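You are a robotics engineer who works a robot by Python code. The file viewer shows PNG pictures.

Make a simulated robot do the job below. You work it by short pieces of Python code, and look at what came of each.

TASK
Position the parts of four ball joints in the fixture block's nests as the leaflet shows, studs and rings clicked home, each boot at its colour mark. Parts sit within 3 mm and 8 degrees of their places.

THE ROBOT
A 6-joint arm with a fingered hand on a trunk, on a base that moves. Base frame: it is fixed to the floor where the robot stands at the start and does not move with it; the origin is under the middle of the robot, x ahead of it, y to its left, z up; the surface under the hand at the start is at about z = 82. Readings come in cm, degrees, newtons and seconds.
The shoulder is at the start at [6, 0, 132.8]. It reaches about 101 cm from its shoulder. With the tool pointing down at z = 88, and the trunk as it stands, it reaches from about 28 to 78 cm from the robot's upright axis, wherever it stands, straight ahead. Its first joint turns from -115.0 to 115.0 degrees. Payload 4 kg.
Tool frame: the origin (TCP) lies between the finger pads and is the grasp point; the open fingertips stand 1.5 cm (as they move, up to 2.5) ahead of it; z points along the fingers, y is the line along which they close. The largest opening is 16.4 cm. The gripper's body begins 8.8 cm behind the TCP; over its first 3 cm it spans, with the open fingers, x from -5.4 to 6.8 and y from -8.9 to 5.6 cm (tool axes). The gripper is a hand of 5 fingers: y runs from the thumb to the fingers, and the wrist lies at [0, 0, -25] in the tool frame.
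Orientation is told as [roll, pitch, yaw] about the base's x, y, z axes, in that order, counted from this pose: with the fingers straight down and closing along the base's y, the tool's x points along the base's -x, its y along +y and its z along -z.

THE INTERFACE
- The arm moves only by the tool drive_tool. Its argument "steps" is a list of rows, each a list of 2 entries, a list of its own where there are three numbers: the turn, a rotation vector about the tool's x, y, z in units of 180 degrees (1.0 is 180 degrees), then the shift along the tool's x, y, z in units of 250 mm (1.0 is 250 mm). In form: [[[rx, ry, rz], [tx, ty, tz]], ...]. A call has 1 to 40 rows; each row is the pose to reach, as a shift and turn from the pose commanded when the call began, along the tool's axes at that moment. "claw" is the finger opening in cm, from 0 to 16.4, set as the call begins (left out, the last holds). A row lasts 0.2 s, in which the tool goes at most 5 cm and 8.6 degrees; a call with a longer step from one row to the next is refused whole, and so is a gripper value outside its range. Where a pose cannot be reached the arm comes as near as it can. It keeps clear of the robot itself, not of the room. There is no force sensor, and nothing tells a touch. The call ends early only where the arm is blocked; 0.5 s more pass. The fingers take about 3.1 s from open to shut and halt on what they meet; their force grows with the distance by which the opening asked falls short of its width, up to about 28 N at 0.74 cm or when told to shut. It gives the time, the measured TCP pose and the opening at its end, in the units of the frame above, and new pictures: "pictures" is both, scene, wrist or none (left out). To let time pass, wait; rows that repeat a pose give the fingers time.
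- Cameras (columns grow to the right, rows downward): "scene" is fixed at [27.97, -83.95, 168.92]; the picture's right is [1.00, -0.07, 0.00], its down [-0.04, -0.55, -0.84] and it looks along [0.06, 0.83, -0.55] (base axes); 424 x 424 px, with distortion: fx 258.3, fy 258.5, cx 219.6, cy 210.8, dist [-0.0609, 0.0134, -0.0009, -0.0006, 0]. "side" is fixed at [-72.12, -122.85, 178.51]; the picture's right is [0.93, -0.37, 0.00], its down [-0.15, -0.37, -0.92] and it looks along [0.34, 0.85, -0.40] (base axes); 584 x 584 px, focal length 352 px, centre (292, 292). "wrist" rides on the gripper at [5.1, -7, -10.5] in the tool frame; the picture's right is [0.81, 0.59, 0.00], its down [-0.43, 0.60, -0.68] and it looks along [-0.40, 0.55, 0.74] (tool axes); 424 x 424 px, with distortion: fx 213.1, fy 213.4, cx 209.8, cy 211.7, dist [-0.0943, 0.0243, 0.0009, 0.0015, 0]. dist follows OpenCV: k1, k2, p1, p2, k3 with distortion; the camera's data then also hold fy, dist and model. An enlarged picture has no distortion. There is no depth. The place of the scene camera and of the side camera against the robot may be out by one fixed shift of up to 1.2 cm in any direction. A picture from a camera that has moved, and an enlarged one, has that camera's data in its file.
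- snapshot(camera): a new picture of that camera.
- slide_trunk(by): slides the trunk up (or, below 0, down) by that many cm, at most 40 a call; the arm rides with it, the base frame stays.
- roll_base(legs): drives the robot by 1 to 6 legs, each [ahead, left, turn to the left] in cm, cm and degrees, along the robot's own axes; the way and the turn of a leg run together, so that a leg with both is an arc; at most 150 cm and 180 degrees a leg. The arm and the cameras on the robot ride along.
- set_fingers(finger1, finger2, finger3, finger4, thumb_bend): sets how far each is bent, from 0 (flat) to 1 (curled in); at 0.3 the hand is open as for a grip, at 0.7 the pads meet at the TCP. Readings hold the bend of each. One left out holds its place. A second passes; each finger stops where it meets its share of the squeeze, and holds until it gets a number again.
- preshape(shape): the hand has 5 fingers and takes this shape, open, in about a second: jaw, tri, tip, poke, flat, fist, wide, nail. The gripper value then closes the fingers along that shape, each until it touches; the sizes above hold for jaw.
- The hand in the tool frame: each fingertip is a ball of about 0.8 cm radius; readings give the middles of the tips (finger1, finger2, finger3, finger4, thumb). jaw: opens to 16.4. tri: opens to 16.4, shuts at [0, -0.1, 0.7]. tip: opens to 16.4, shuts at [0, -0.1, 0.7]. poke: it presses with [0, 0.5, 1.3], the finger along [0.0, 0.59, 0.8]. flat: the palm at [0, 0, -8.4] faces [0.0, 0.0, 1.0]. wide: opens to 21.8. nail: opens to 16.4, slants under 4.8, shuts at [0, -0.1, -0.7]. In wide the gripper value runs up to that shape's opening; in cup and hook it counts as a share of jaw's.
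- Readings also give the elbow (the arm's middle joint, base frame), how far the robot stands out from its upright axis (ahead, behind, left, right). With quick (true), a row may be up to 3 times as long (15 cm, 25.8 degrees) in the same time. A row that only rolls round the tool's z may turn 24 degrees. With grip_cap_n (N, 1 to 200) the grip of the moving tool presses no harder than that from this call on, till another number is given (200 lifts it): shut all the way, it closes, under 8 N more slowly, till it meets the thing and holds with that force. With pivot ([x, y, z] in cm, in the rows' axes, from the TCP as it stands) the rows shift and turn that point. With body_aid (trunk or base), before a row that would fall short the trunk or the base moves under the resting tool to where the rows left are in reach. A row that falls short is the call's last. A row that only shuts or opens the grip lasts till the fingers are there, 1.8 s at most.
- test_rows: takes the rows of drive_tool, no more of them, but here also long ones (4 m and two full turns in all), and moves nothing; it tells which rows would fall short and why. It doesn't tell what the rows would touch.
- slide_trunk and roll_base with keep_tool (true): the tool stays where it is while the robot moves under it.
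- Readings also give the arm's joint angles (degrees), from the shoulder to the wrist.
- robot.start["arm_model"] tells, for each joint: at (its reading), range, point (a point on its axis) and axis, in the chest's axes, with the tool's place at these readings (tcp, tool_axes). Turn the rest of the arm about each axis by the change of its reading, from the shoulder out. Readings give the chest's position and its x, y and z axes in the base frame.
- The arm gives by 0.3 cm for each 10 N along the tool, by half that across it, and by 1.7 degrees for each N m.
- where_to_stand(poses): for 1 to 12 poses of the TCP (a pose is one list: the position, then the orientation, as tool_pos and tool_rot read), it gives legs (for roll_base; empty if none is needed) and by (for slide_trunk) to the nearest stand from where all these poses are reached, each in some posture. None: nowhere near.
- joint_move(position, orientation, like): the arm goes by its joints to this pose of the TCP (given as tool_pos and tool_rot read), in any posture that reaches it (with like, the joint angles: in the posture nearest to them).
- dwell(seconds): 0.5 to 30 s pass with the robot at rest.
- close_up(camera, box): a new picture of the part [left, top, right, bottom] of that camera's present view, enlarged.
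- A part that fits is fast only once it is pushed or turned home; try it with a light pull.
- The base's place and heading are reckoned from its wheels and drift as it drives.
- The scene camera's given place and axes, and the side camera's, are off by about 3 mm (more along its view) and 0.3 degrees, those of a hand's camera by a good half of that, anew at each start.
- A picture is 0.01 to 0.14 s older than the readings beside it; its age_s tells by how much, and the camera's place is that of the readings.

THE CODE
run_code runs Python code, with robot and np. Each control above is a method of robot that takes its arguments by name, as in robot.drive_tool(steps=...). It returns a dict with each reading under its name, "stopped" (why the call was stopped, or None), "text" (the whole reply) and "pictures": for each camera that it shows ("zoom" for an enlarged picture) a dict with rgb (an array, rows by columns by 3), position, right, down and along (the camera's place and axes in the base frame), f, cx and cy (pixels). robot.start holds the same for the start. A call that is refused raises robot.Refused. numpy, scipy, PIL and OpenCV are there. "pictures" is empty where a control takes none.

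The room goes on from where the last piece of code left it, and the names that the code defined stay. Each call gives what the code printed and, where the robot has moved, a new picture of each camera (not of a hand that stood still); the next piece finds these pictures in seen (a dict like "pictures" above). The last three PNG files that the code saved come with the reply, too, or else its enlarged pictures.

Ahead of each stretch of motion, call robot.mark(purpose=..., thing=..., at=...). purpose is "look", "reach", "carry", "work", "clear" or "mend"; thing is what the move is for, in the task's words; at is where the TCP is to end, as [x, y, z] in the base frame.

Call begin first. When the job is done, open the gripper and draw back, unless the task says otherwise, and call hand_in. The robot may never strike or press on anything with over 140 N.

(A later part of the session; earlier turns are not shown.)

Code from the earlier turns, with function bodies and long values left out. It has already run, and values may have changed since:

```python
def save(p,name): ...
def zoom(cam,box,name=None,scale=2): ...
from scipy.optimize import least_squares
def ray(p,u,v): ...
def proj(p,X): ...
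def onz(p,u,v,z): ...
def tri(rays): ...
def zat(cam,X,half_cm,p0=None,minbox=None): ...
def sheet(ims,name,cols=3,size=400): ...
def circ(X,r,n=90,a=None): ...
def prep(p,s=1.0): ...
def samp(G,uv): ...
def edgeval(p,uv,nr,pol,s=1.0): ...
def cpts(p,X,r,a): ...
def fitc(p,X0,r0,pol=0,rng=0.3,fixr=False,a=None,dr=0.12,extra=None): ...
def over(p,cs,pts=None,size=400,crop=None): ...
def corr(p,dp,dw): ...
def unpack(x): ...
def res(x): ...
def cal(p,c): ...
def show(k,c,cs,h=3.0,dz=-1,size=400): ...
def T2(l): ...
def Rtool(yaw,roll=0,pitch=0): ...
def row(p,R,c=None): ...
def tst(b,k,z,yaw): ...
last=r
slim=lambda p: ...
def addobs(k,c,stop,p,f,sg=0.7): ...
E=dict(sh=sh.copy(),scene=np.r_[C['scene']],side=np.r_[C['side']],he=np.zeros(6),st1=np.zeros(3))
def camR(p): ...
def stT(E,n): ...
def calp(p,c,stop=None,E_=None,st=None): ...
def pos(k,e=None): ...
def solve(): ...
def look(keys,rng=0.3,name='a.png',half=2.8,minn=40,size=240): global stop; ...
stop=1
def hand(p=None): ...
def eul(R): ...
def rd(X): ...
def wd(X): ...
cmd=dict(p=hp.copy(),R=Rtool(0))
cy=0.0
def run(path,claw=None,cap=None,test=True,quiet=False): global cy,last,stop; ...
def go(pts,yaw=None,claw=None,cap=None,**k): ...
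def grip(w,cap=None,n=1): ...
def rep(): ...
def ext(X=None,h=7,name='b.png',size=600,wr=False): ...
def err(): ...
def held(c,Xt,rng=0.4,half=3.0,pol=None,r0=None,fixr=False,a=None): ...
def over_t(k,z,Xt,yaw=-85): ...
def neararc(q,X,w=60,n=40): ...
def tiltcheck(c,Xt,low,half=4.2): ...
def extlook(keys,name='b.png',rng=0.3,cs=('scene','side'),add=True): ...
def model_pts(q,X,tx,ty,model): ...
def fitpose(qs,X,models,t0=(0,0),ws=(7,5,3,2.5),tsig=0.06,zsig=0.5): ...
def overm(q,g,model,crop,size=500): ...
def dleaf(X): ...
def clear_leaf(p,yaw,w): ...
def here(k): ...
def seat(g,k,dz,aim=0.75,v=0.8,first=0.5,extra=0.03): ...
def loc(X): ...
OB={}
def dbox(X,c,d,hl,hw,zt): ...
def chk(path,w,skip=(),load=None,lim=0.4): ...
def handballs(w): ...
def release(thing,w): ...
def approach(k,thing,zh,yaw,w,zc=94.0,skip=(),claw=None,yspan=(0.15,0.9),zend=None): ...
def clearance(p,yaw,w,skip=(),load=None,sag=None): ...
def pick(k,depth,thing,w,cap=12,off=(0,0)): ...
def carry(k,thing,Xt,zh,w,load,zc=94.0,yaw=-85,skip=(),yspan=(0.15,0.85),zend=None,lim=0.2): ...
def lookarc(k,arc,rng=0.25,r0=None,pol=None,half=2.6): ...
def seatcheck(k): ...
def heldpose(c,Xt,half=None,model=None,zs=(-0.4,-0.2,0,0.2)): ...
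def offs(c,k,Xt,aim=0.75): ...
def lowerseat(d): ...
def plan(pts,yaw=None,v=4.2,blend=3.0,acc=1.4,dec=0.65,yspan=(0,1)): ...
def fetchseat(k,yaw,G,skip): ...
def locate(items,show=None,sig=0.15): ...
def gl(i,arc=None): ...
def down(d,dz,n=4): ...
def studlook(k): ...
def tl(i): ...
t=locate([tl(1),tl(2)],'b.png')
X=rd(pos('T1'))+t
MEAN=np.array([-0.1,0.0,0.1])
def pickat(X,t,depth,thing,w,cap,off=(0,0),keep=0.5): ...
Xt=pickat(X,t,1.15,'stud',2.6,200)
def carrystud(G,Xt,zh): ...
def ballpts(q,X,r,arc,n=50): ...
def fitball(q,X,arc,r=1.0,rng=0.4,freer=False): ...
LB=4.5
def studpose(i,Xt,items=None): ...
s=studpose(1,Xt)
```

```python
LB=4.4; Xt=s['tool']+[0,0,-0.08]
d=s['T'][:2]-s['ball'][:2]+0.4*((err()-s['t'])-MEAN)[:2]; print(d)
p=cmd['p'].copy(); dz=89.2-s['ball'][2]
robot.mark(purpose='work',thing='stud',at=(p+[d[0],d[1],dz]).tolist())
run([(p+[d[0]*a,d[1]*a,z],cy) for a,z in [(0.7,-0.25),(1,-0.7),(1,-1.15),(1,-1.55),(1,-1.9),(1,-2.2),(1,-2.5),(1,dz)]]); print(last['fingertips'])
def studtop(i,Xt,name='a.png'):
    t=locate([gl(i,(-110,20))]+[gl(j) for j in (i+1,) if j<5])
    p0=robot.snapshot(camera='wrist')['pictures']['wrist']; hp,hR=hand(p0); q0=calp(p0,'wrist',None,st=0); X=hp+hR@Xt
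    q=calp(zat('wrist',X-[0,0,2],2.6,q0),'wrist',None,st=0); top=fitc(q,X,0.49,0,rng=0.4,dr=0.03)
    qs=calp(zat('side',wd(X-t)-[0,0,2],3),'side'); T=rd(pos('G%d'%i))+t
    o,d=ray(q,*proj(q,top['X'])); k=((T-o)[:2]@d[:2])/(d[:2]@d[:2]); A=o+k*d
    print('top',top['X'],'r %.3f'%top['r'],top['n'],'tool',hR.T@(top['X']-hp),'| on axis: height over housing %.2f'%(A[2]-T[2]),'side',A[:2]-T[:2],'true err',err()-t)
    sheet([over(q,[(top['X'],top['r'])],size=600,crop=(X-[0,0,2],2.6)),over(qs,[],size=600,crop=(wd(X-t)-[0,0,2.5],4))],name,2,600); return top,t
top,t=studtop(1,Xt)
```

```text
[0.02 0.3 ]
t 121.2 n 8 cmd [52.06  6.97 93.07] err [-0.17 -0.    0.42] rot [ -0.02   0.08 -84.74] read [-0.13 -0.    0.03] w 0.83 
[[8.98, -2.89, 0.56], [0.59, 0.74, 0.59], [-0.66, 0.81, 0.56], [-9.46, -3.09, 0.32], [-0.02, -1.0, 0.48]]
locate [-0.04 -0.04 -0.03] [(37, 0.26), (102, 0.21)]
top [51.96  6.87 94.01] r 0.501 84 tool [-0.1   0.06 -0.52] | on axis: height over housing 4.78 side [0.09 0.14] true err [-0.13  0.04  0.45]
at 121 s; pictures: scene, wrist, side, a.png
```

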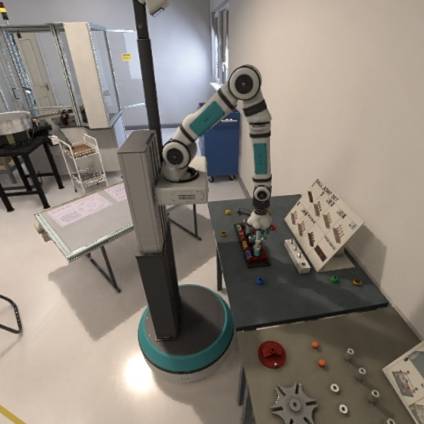

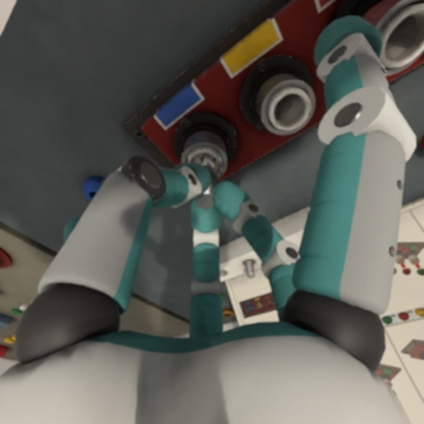

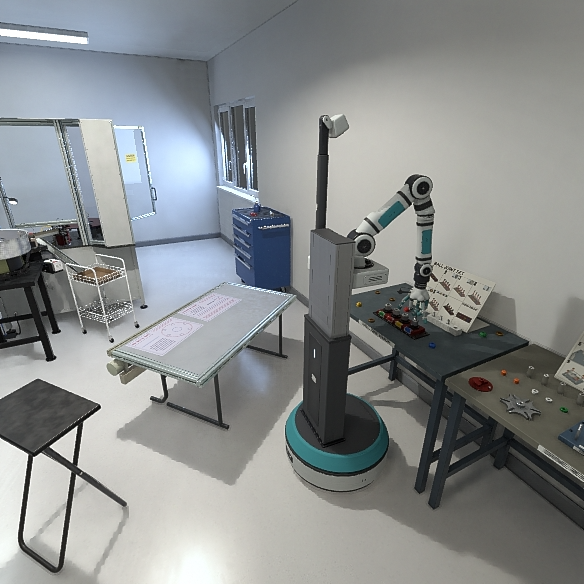

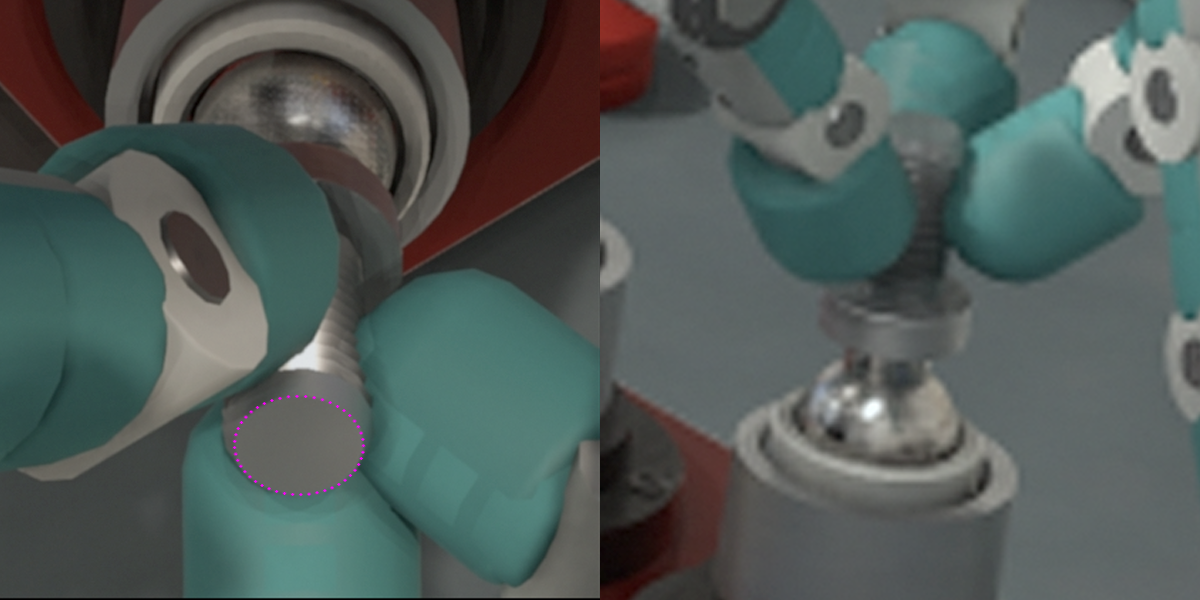

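```python
p=cmd['p'].copy()
run([(p+[-0.05*a,-0.1*a,-0.6*a],cy) for a in (0.3,0.6,0.85,1)]); print(last['fingertips'])
top,t=studtop(1,Xt)
```

```text
t 122.3 n 4 cmd [52.01  6.87 92.47] err [-0.13  0.05  0.51] rot [ -0.02  -0.01 -84.74] read [-0.17 -0.14 -0.12] w 0.89 
[[8.98, -2.89, 0.56], [0.59, 0.74, 0.59], [-0.66, 0.81, 0.56], [-9.46, -3.09, 0.32], [-0.02, -1.0, 0.48]]
locate [-0.09  0.06 -0.02] [(37, 0.3), (102, 0.21)]
top [51.98  6.77 93.5 ] r 0.497 84 tool [-0.15  0.09 -0.52] | on axis: height over housing 4.45 side [0.02 0.03] true err [-0.04 -0.01  0.52]
at 122 s; pictures: scene, wrist, side, a.png
```

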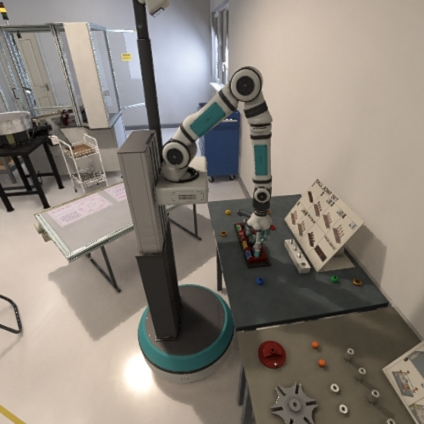

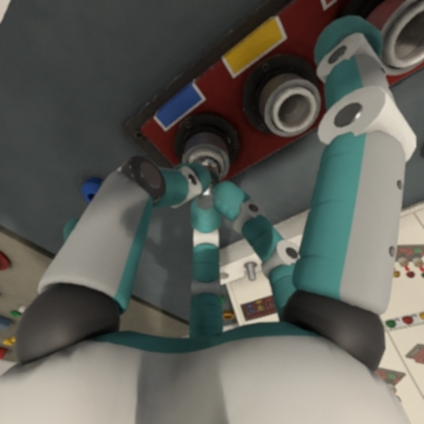

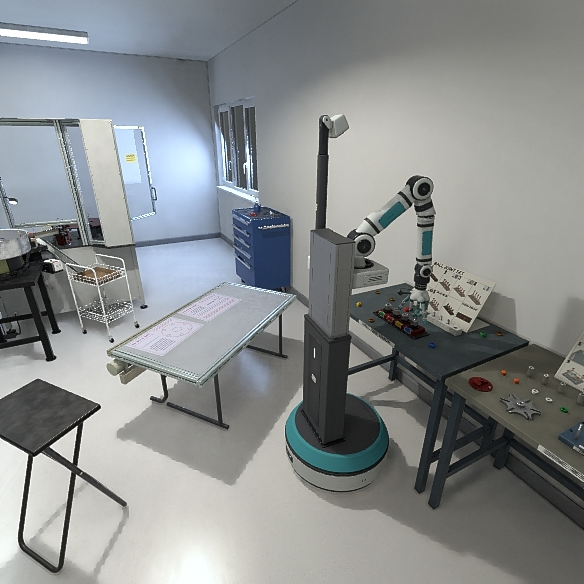

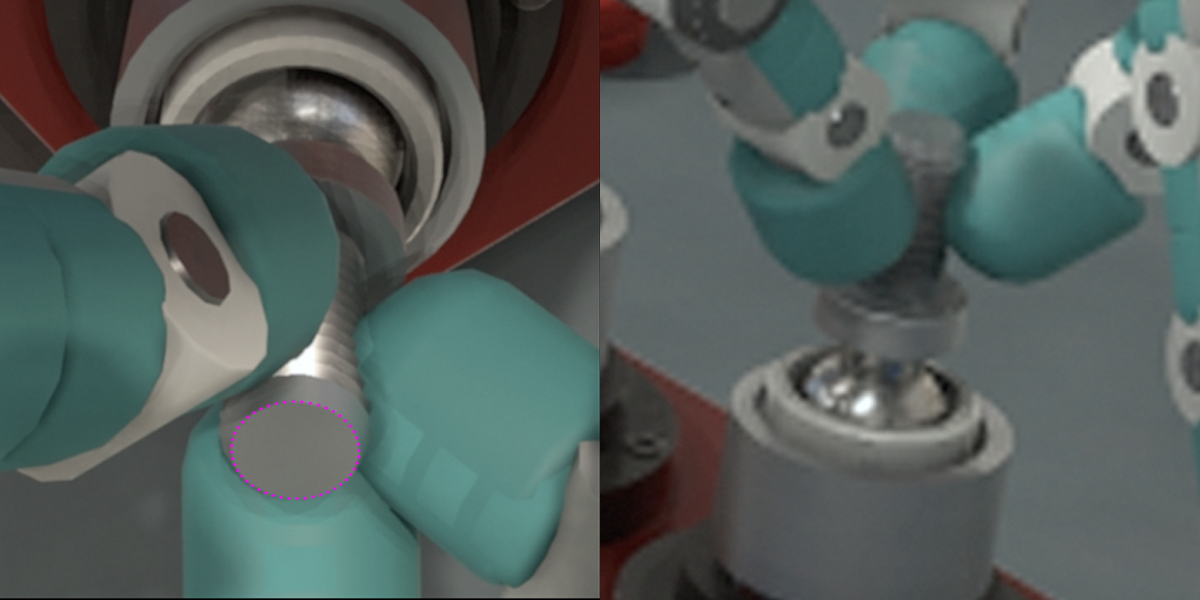

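```python
p=cmd['p'].copy()
run([(p+[0,0,-0.35*a],cy) for a in (0.5,1)]); print(last['fingertips'])
top,t=studtop(1,Xt)
```

```text
t 123.0 n 2 cmd [52.01  6.87 92.12] err [-0.1  -0.01  0.76] rot [  0.08   0.05 -84.77] read [-0.17 -0.03 -0.07] w 0.9 
[[8.88, -2.98, 0.6], [0.59, 0.74, 0.59], [-0.66, 0.81, 0.56], [-9.46, -3.09, 0.32], [-0.02, -1.0, 0.48]]
locate [-0.03 -0.01 -0.02] [(36, 0.32), (102, 0.19)]
top [52.05  6.69 93.41] r 0.500 83 tool [-0.18  0.13 -0.52] | on axis: height over housing 4.38 side [0.01 0.02] true err [-0.07  0.    0.78]
at 123 s; pictures: scene, wrist, side, a.png
```

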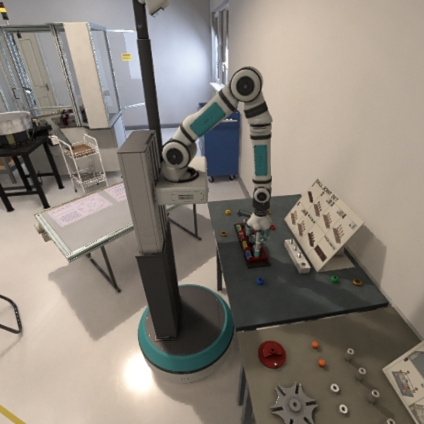

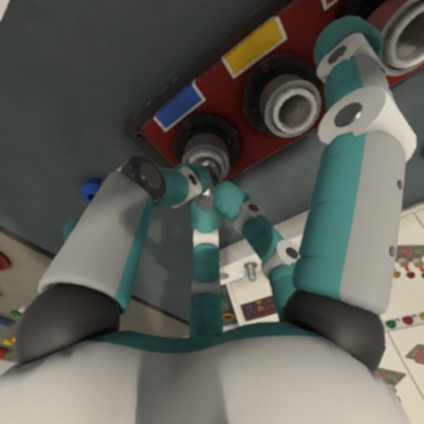

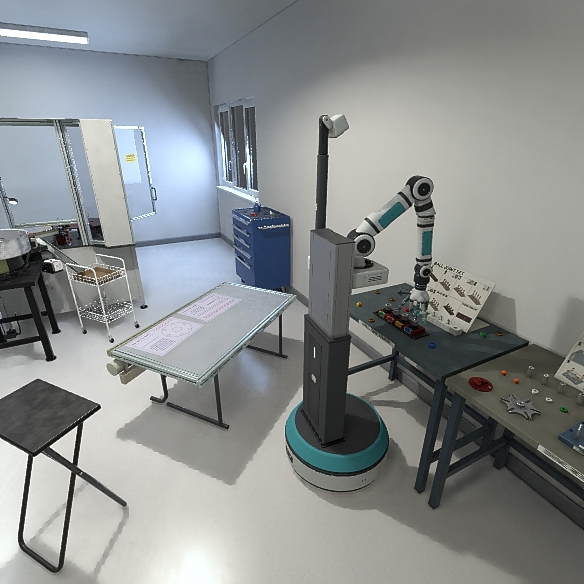

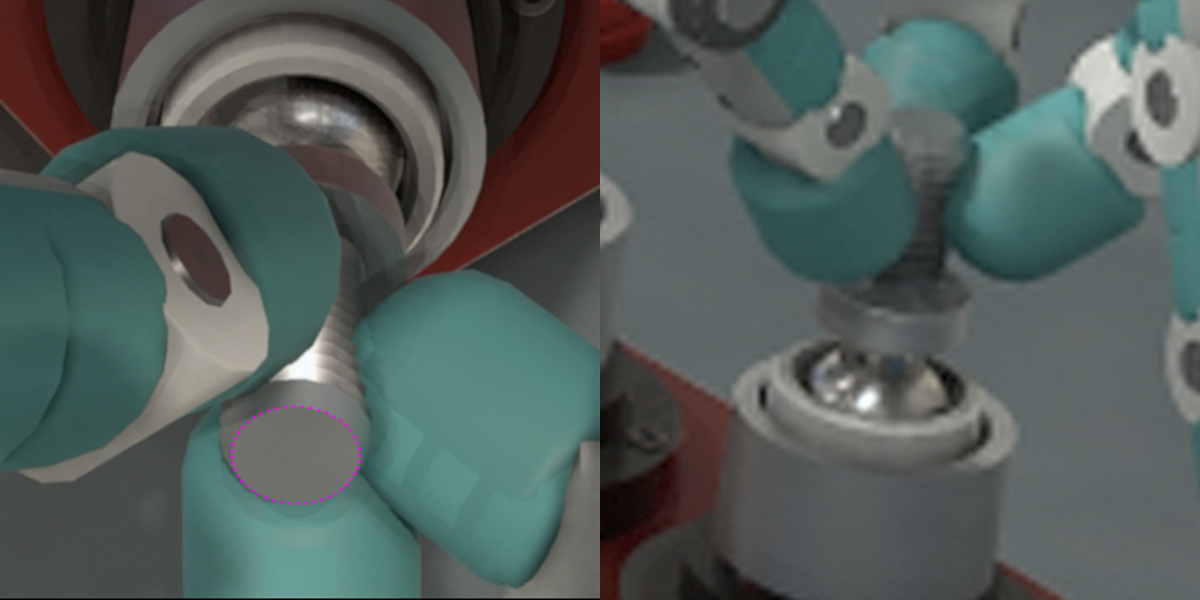

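```python
p=cmd['p'].copy(); zn=p[2]+0.68
run([(np.r_[p[:2],z],cy) for z in (zn-0.2,zn+0.2,zn+0.42)])
top,t=studtop(1,Xt)
```

```text
t 124.0 n 3 cmd [52.01  6.87 93.22] err [-0.17 -0.09  0.14] rot [ -0.16   0.15 -84.79] read [ 0.1  -0.13 -0.07] w 0.8 
locate [-0.11 -0.04  0.03] [(37, 0.22), (101, 0.14)]
top [51.89  6.68 93.88] r 0.492 82 tool [-0.1   0.04 -0.52] | on axis: height over housing 4.71 side [-0. -0.] true err [-0.06 -0.05  0.11]
at 124 s; pictures: scene, wrist, side, a.png
```

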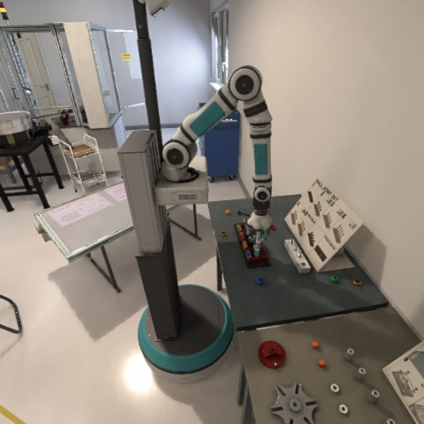

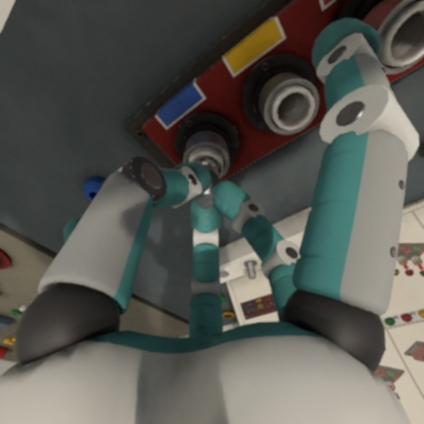

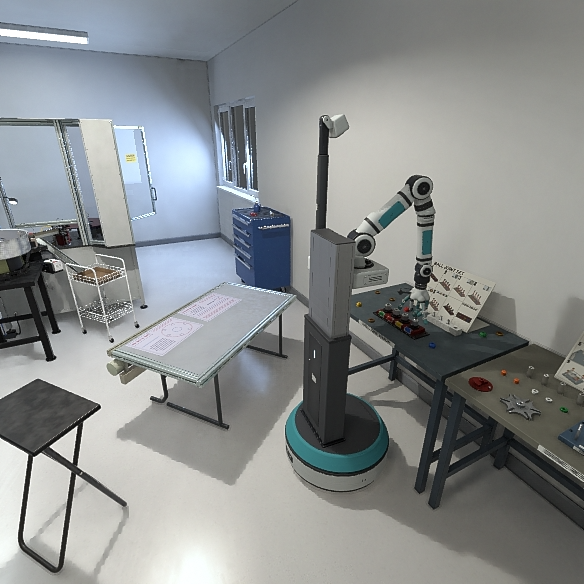

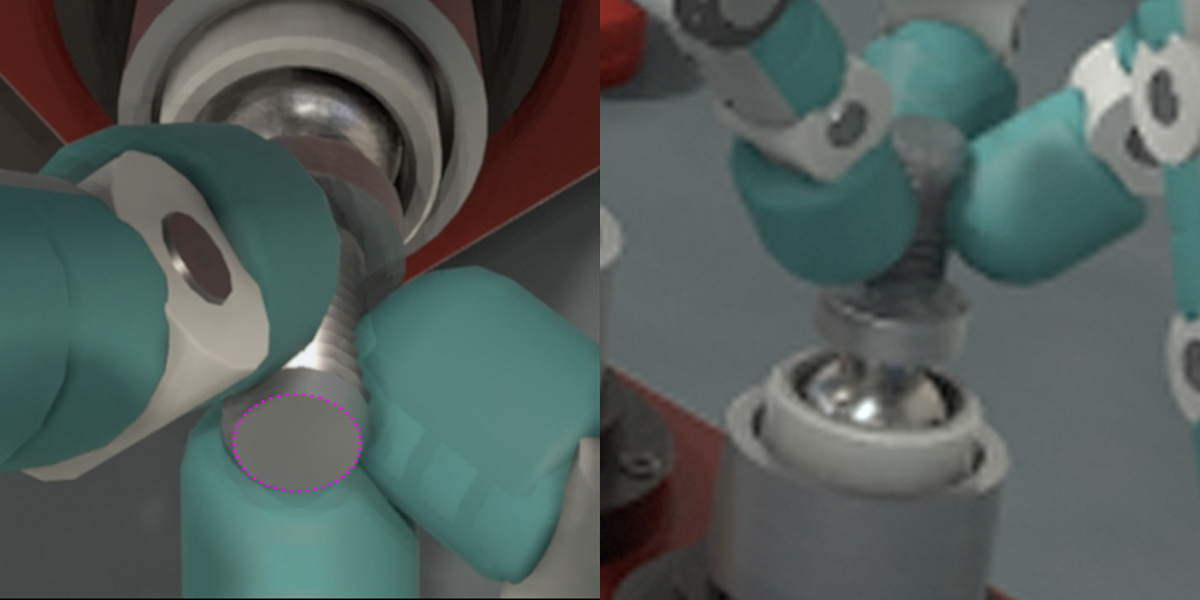

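```python
p=cmd['p'].copy(); run([(np.r_[p[:2],z],cy) for z in (zn+0.1,zn-0.12)])
release('stud',3.4)
top,t=studtop(1,Xt)
def studded(i): OB['G%d'%i]=[(*E['pN%d'%i],1.8,86,89.25),(*E['pN%d'%i],1.35,86,89.65),(*E['pN%d'%i],0.95,86,91.4),(*E['pN%d'%i],0.6,86,93.7)]
studded(1)
```

```text
t 124.6 n 2 cmd [52.01  6.87 92.68] err [-0.21  0.02  0.41] rot [ -0.14   0.09 -84.84] read [-0.03 -0.1  -0.13] w 0.8 
t 126.3 n 1 cmd [52.01  6.87 92.68] err [0.05 0.02 0.1 ] rot [ -0.08   0.07 -84.75] read [-0.27  0.07  0.04] w 3.32 
locate [ 0.13 -0.03 -0.04] [(36, 0.27), (102, 0.19)]
top [52.27  6.61 93.3 ] r 0.505 73 tool [-0.3   0.19 -0.52] | on axis: height over housing 4.39 side [0.01 0.01] true err [-0.08  0.05  0.14]
at 126 s; pictures: scene, wrist, side, a.png
```

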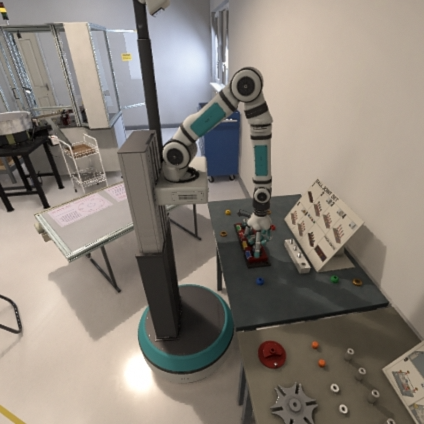

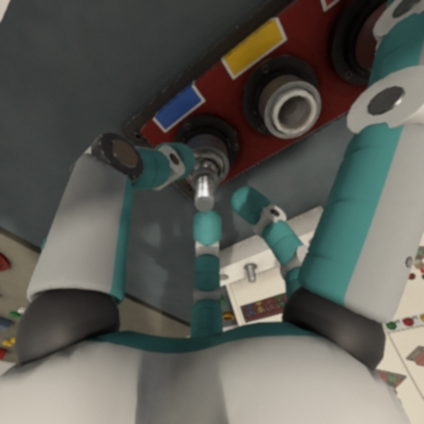

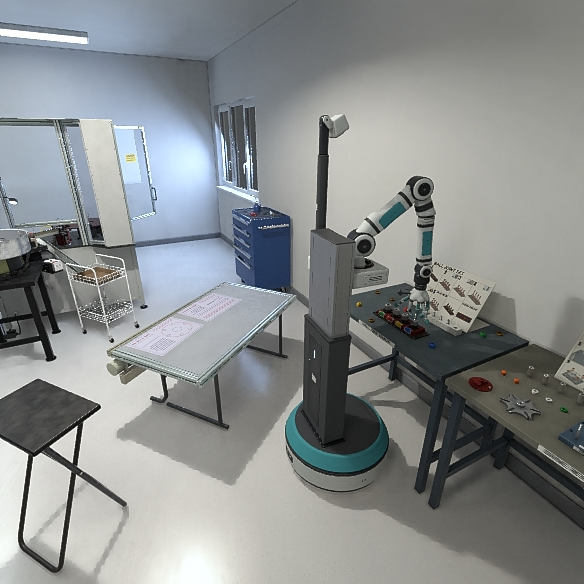

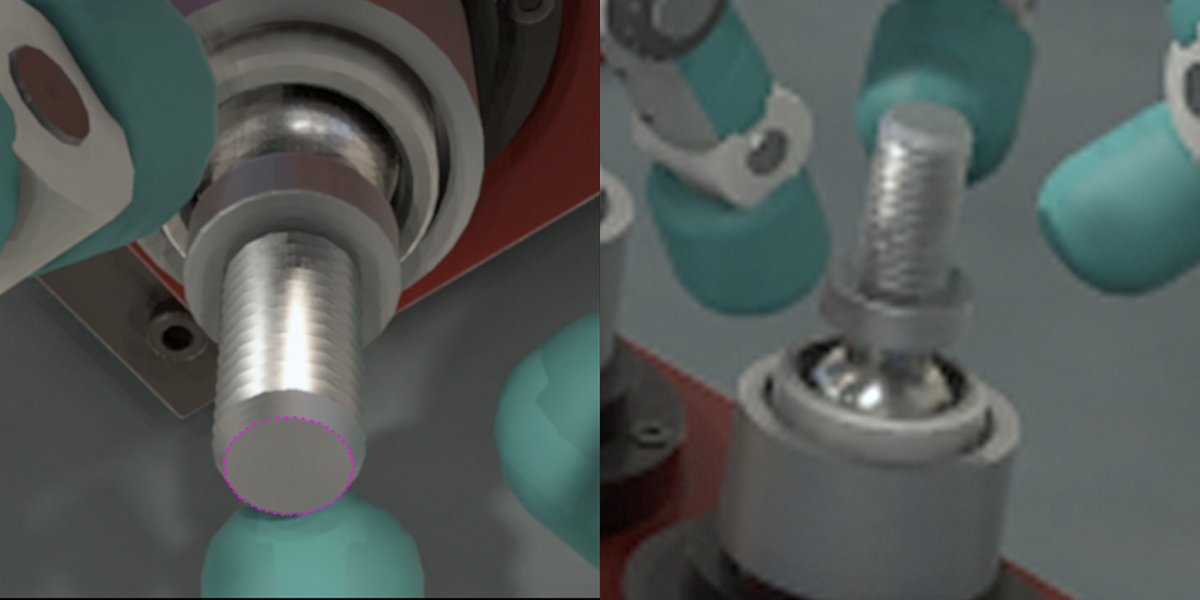

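```python
def fetchstud(i,skip):
    k='T%d'%i; X=rd(pos(k)); p=cmd['p'].copy(); X[:2]+=[0.08,0.03]
    path=chk(plan([[p[0],p[1],97.5],[X[0],X[1],95.0],[X[0],X[1],90.5]],-85,blend=2.2),3.4,skip)
    robot.mark(purpose='reach',thing='stud',at=[X[0],X[1],87.5]); run(path)
    ks=[k]+(['T%d'%(i+1)] if i<4 else [])
    look(ks,rng=0.25,half=1.5,name=None); solve(); X=here(k); t=X-rd(pos(k)); print(X,'true err',err()-t)
    Xt=pickat(X,t,1.15,'stud',2.6,200); OB.pop(k); print(Xt)
    assert 0.5<last['width']<1.4
    Xt=np.array([-0.05,0.03,Xt[2]]); carrystud('G%d'%i,Xt,95.5)
    s=studpose(i,Xt); return s
s=fetchstud(2,['G1'])
```

```text
least clearance (1.6, 'T2') at 11 of 12
t 129.0 n 12 cmd [71.44  2.54 90.5 ] err [-0.03 -0.08  0.14] rot [ -0.18   0.07 -84.78] read [-0.12 -0.03  0.03] w 3.32 
T2 d [-0.01 -0.02] r 0.494 n 83 
T3 d [0.01 0.01] r 0.495 n 79 
[71.35  2.49 88.08] true err [-0.02 -0.07  0.13]
t 130.1 n 4 cmd [71.42  2.54 87.44] err [-0.16 -0.07 -0.17] rot [ -0.28   0.15 -84.84] read [-0.02  0.08  0.05] w 2.64 
t 131.4 n 1 cmd [71.42  2.54 87.44] err [-0.12 -0.05 -0.19] rot [ -0.24   0.13 -84.83] read [-0.02  0.08  0.05] w 0.78 
[[10.87, -3.49, -0.73], [0.61, 0.76, 0.69], [-0.77, 0.9, 0.61], [-10.93, -3.57, -0.81], [-0.08, -1.14, 0.66]]
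[ 0.01  0.06 -0.82]
least clearance (1.4, 'T4') at 0 of 14
t 134.6 n 14 cmd [51.26 13.83 95.5 ] err [-0.08 -0.07  0.04] rot [ -0.26   0.07 -84.76] read [-0.01 -0.03 -0.1 ] w 0.92 
locate [-0.1  -0.03  0.05] [(59, 0.25), (102, 0.18)]
top [51.15 13.56 96.36] r 0.485 71 ball wrist [51.06 13.66 91.88] 31 side r 0.992 34 both [51.06 13.65 91.91] [0.01, 0.01]
seat [51.14 13.76 89.29] true err [ 0.02 -0.05 -0.01]
at 135 s; pictures: scene, wrist, side, a.png
```

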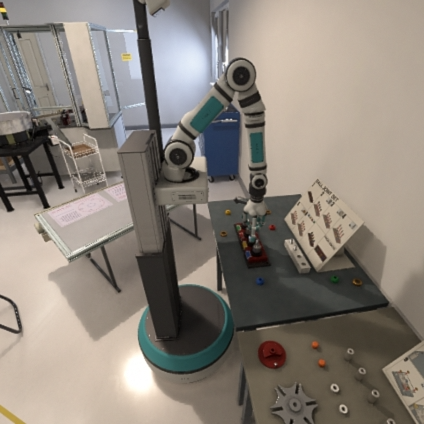

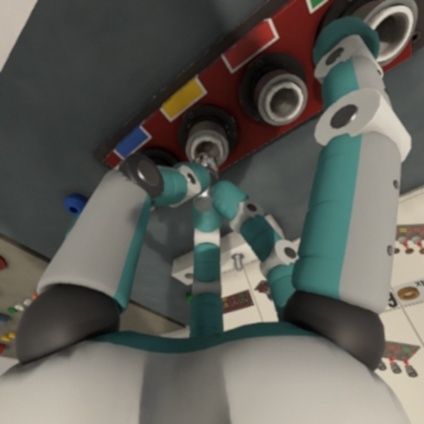

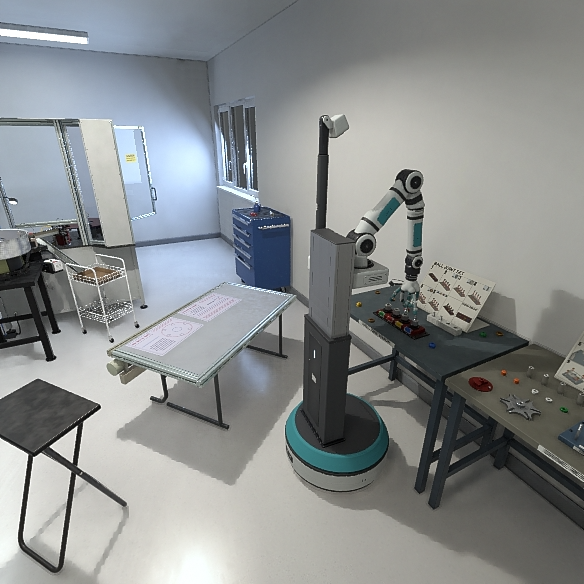

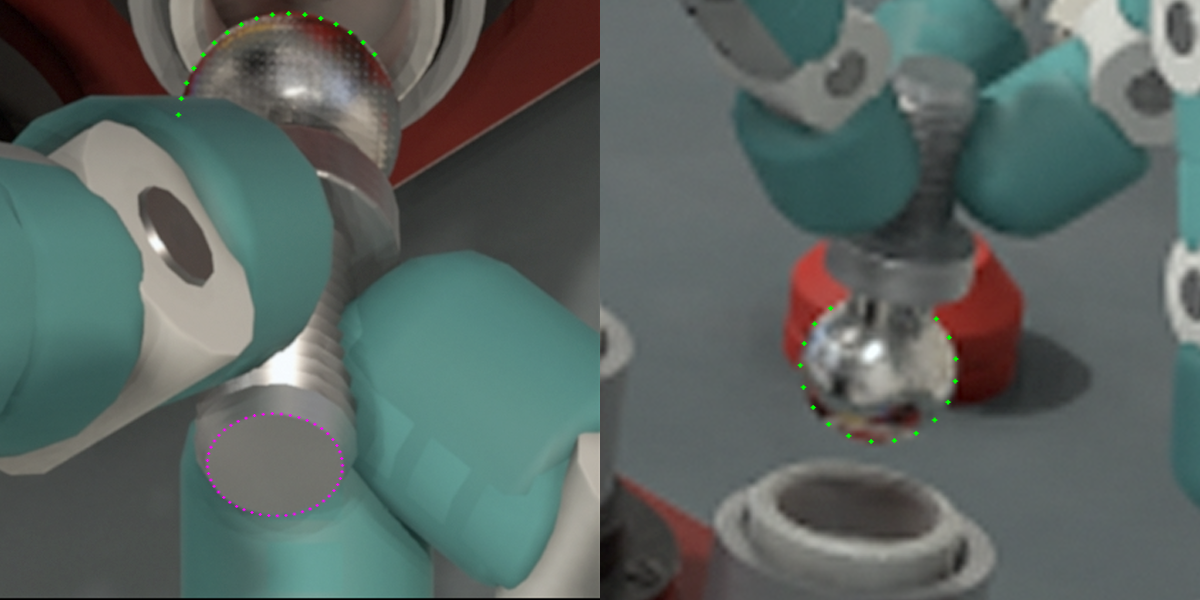

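```python
def pressstud(i,s):
    corr_=0.4*((err()-s['t'])-MEAN)[:2]
    d=s['T'][:2]-s['ball'][:2]+corr_; d2=s['T'][:2]-(0.6*s['top'][:2]+0.4*s['ball'][:2])+corr_; print(d,d2)
    p=cmd['p'].copy(); home=s['T'][2]-0.02-s['ball'][2]; lip=home+1.0
    robot.mark(purpose='work',thing='stud',at=(p+[d2[0],d2[1],home]).tolist())
    zs=[(0.7*d,lip*0.2),(d,lip*0.55),(d,lip*0.85),(d,lip-0.15),(d,lip-0.5),(d2,home+0.15),(d2,home-0.2),(d2,home-0.5),(d2,home-0.75),(d2,home-0.9)]
    run([(p+[a[0],a[1],z],cy) for a,z in zs]); Xt=s['tool']
    top,t=studtop(i,Xt,'b.png'); e=(err()-t)[2]; p=cmd['p'].copy(); zn=p[2]+e-0.1
    if e<0.45: return zn,False
    run([(np.r_[p[:2],z],cy) for z in (zn-0.2,zn+0.2,zn+0.45)])
    top,t=studtop(i,Xt,'c.png'); return zn,True
zn,ok=pressstud(2,s); Xt=s['tool']
```

```text
[0.13 0.08] [0.08 0.14]
t 136.9 n 10 cmd [51.33 13.97 91.97] err [ 0.06 -0.08  0.65] rot [ -0.13   0.02 -84.78] read [-0.09 -0.19  0.07] w 0.94 
locate [ 0.    0.01 -0.04] [(34, 0.35), (102, 0.25)]
top [51.44 13.59 93.43] r 0.492 73 tool [-0.3   0.01 -0.82] | on axis: height over housing 4.54 side [-0.03 -0.05] true err [ 0.06 -0.09  0.69]
t 138.0 n 3 cmd [51.33 13.97 93.  ] err [-0.26 -0.01  0.11] rot [ -0.19   0.08 -84.71] read [-0.04 -0.08  0.02] w 1.04 
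locate [-0.19  0.07 -0.02] [(37, 0.28), (102, 0.23)]
top [50.99 13.69 93.93] r 0.494 81 tool [-0.26 -0.1  -0.82] | on axis: height over housing 4.76 side [-0.09 -0.14] true err [-0.07 -0.08  0.12]
at 138 s; pictures: scene, wrist, side, b.png, c.png
```

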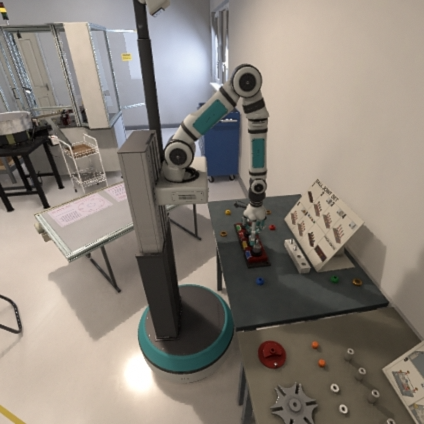

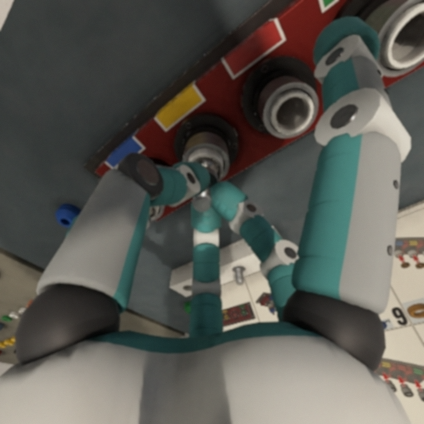

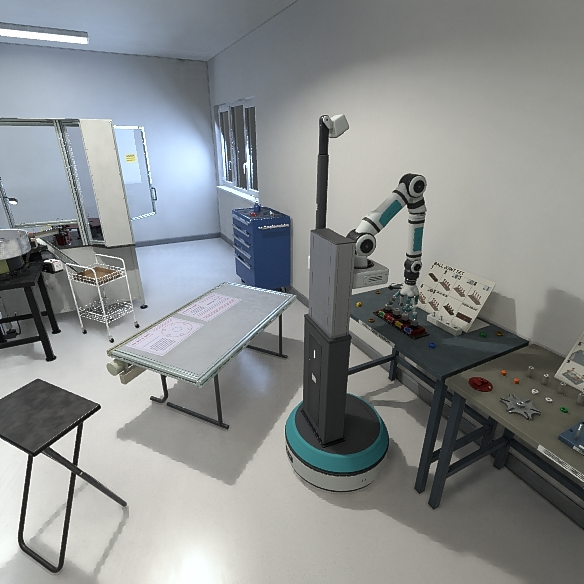

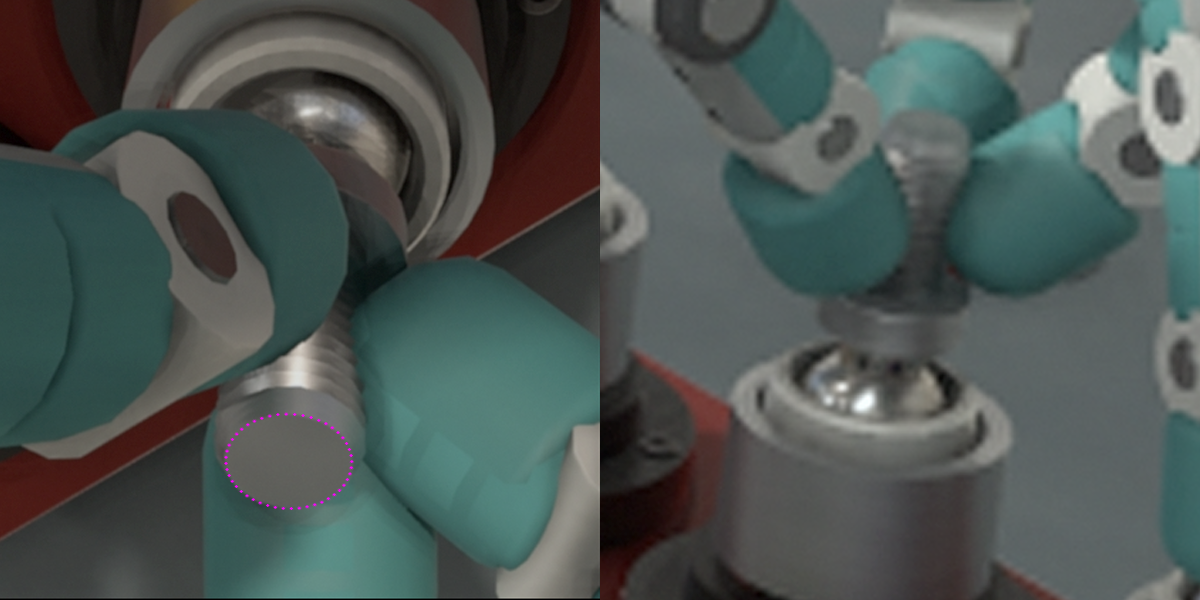

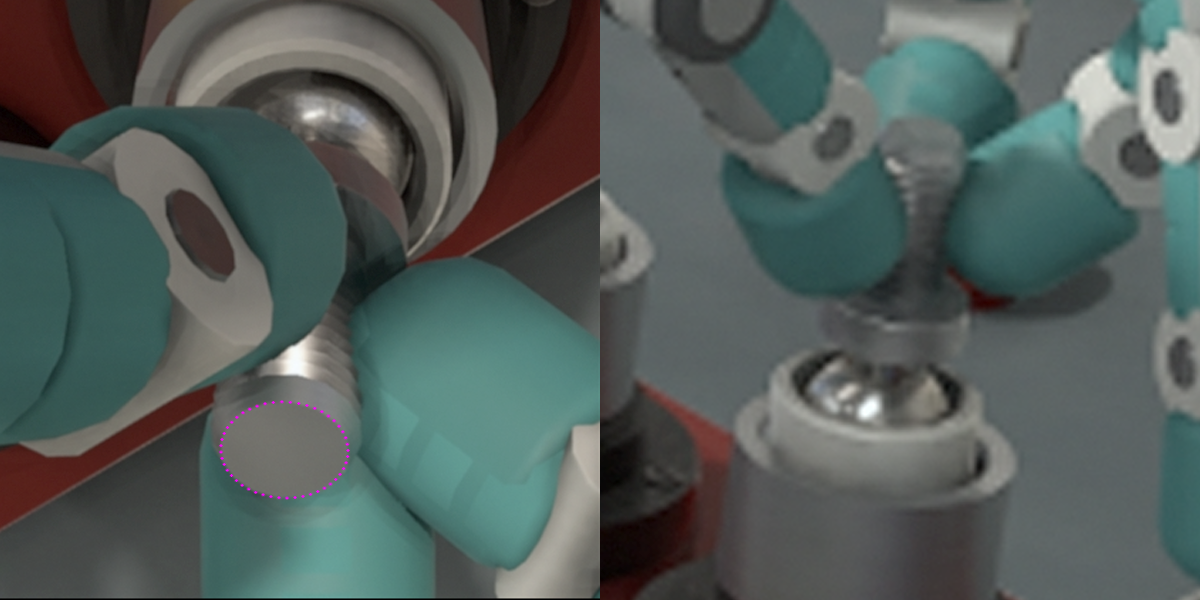

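```python
def finishstud(i,zn,Xt,dxy=(0,0)):
    p=cmd['p'].copy()+[dxy[0],dxy[1],0]; run([(np.r_[p[:2],z],cy) for z in (zn+0.15,zn-0.05)])
    release('stud',3.4); studtop(i,Xt,'b.png'); studded(i)
finishstud(2,zn,Xt,(0.05,0.08))
s=fetchstud(3,['G2'])
```

```text
t 138.7 n 2 cmd [51.38 14.05 92.5 ] err [-0.14  0.01  0.19] rot [ -0.19   0.04 -84.77] read [-0.03 -0.03  0.1 ] w 1.04 
t 140.4 n 1 cmd [51.38 14.05 92.5 ] err [-0.06 -0.09  0.08] rot [ -0.2    0.09 -84.73] read [-0.23 -0.13  0.04] w 3.43 
locate [ 0.04 -0.08 -0.  ] [(32, 0.35), (102, 0.2)]
top [51.49 13.53 93.41] r 0.500 79 tool [-0.45  0.12 -0.82] | on axis: height over housing 4.47 side [-0.01 -0.02] true err [-0.09 -0.    0.09]
least clearance (1.6, 'T3') at 11 of 12
t 143.2 n 12 cmd [70.99  7.52 90.5 ] err [ 0.05 -0.01  0.14] rot [ -0.22   0.09 -84.76] read [-0.24 -0.   -0.27] w 3.43 
T3 d [ 0.17 -0.03] r 0.495 n 78 
T4 d [0.16 0.01] r 0.496 n 82 
[71.03  7.49 88.14] true err [-0.06 -0.01  0.07]
t 144.5 n 4 cmd [71.    7.5  87.47] err [ 0.05 -0.1   0.02] rot [ -0.14   0.06 -84.77] read [-0.25  0.08 -0.03] w 2.62 
t 145.8 n 1 cmd [71.    7.5  87.47] err [ 0.04 -0.09 -0.01] rot [ -0.15   0.06 -84.77] read [-0.25  0.09 -0.03] w 0.64 
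[[10.8, -3.46, -0.68], [0.56, 0.78, 0.7], [-0.61, 0.83, 0.63], [-10.78, -3.48, -0.6], [0.08, -1.11, 0.65]]
[ 0.1  -0.12 -0.6 ]
least clearance (2.0, 'G2') at 13 of 14
t 149.1 n 14 cmd [50.68 20.74 95.5 ] err [-0.11 -0.14  0.11] rot [  0.08  -0.16 -84.8 ] read [ 0.01  0.13 -0.03] w 0.02 
locate [ 0.01 -0.15 -0.12] [(62, 1.47), (101, 0.57)]
top [50.86 20.62 96.22] r 0.454 29 ball wrist [50.8  21.12 91.63] 17 side r 0.997 16 both [51.22 20.89 90.96] [0.09, 0.09]
seat [50.68 20.54 89.12] true err [-0.12  0.01  0.24]
at 149 s; pictures: scene, wrist, side, b.png, a.png
```

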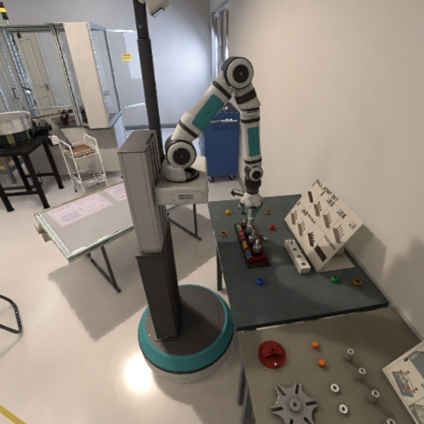

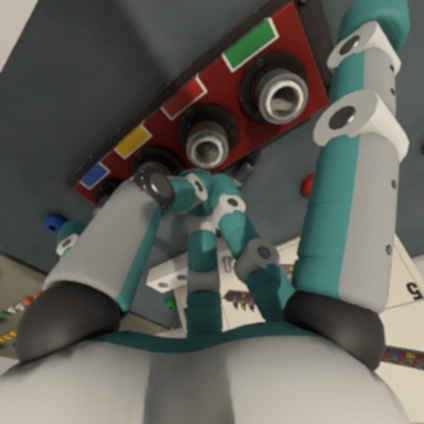

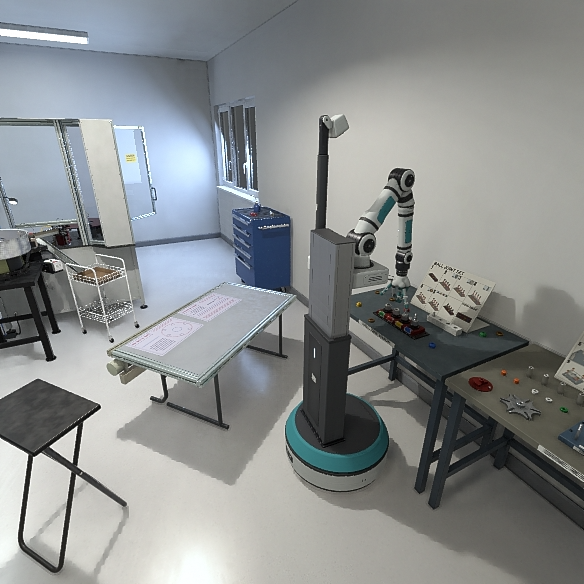

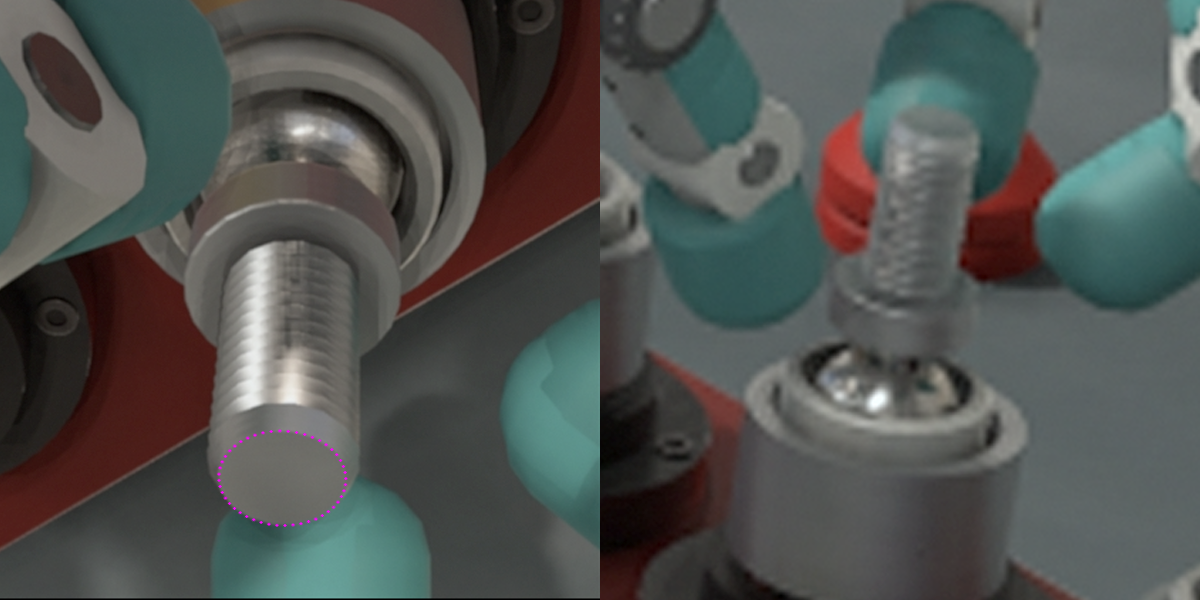

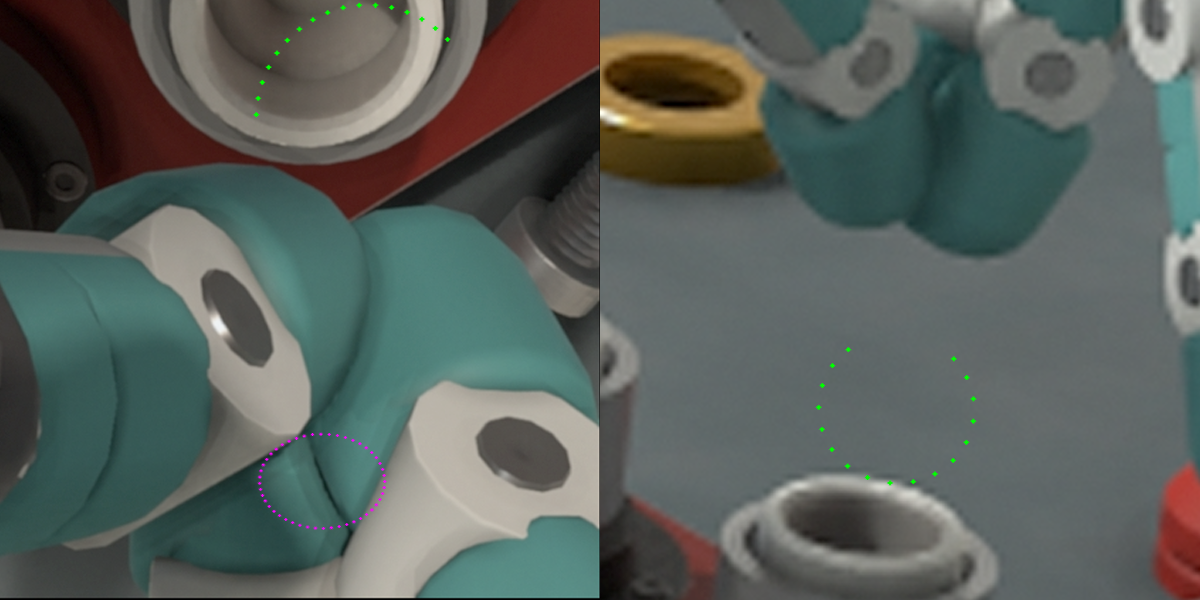

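```python
print(last['text'])
X=np.array([58,21,83.])
p0=robot.snapshot(camera='wrist')['pictures']['wrist']
Z1=[calp(zat('scene',X,7),'scene'),calp(zat('side',X,7),'side'),calp(zat('wrist',rd(X),6,p0),'wrist',stop)]
sheet(Z1,'a.png',3,500)
sheet([zat('scene',[58,15,85],22),zat('side',[58,15,85],22)],'b.png',2,700)
```

```text
t: 149.1
tool_pos: [50.59, 20.73, 95.58]
tool_rot: [-0.1, -0.1, -84.8]
width: 0.02
shape: tri
bend: [0.18, 0.67, 0.68, 0.19, 0.71]
fingertips: [[9.95, -3.19, 0.08], [0.49, 0.24, 1.0], [-0.64, 0.17, 1.0], [-9.85, -3.25, 0.15], [0.0, -0.54, 0.46]]
joint angles: [-9.3, 33.0, 0.0, 139.6, -0.3, 7.4, 4.3]
elbow: [41.44, 19.19, 160.4]
joints allow a turn about the tool's z of: [170.0, -180.0]
trunk travel left (down, up): [-85.6, 13.4]
robot x, y, heading: [12.86, 15.33, -0.4]
stands out: [42.9, 32.1, 30.8, 30.8]
chest position: [13.3, 15.62, 132.82]
chest axes: [[1.0, 0.0001, -0.0011], [-0.0001, 1.0, -0.0011], [0.0011, 0.0011, 1.0]]
at 149 s; pictures: a.png, b.png
```

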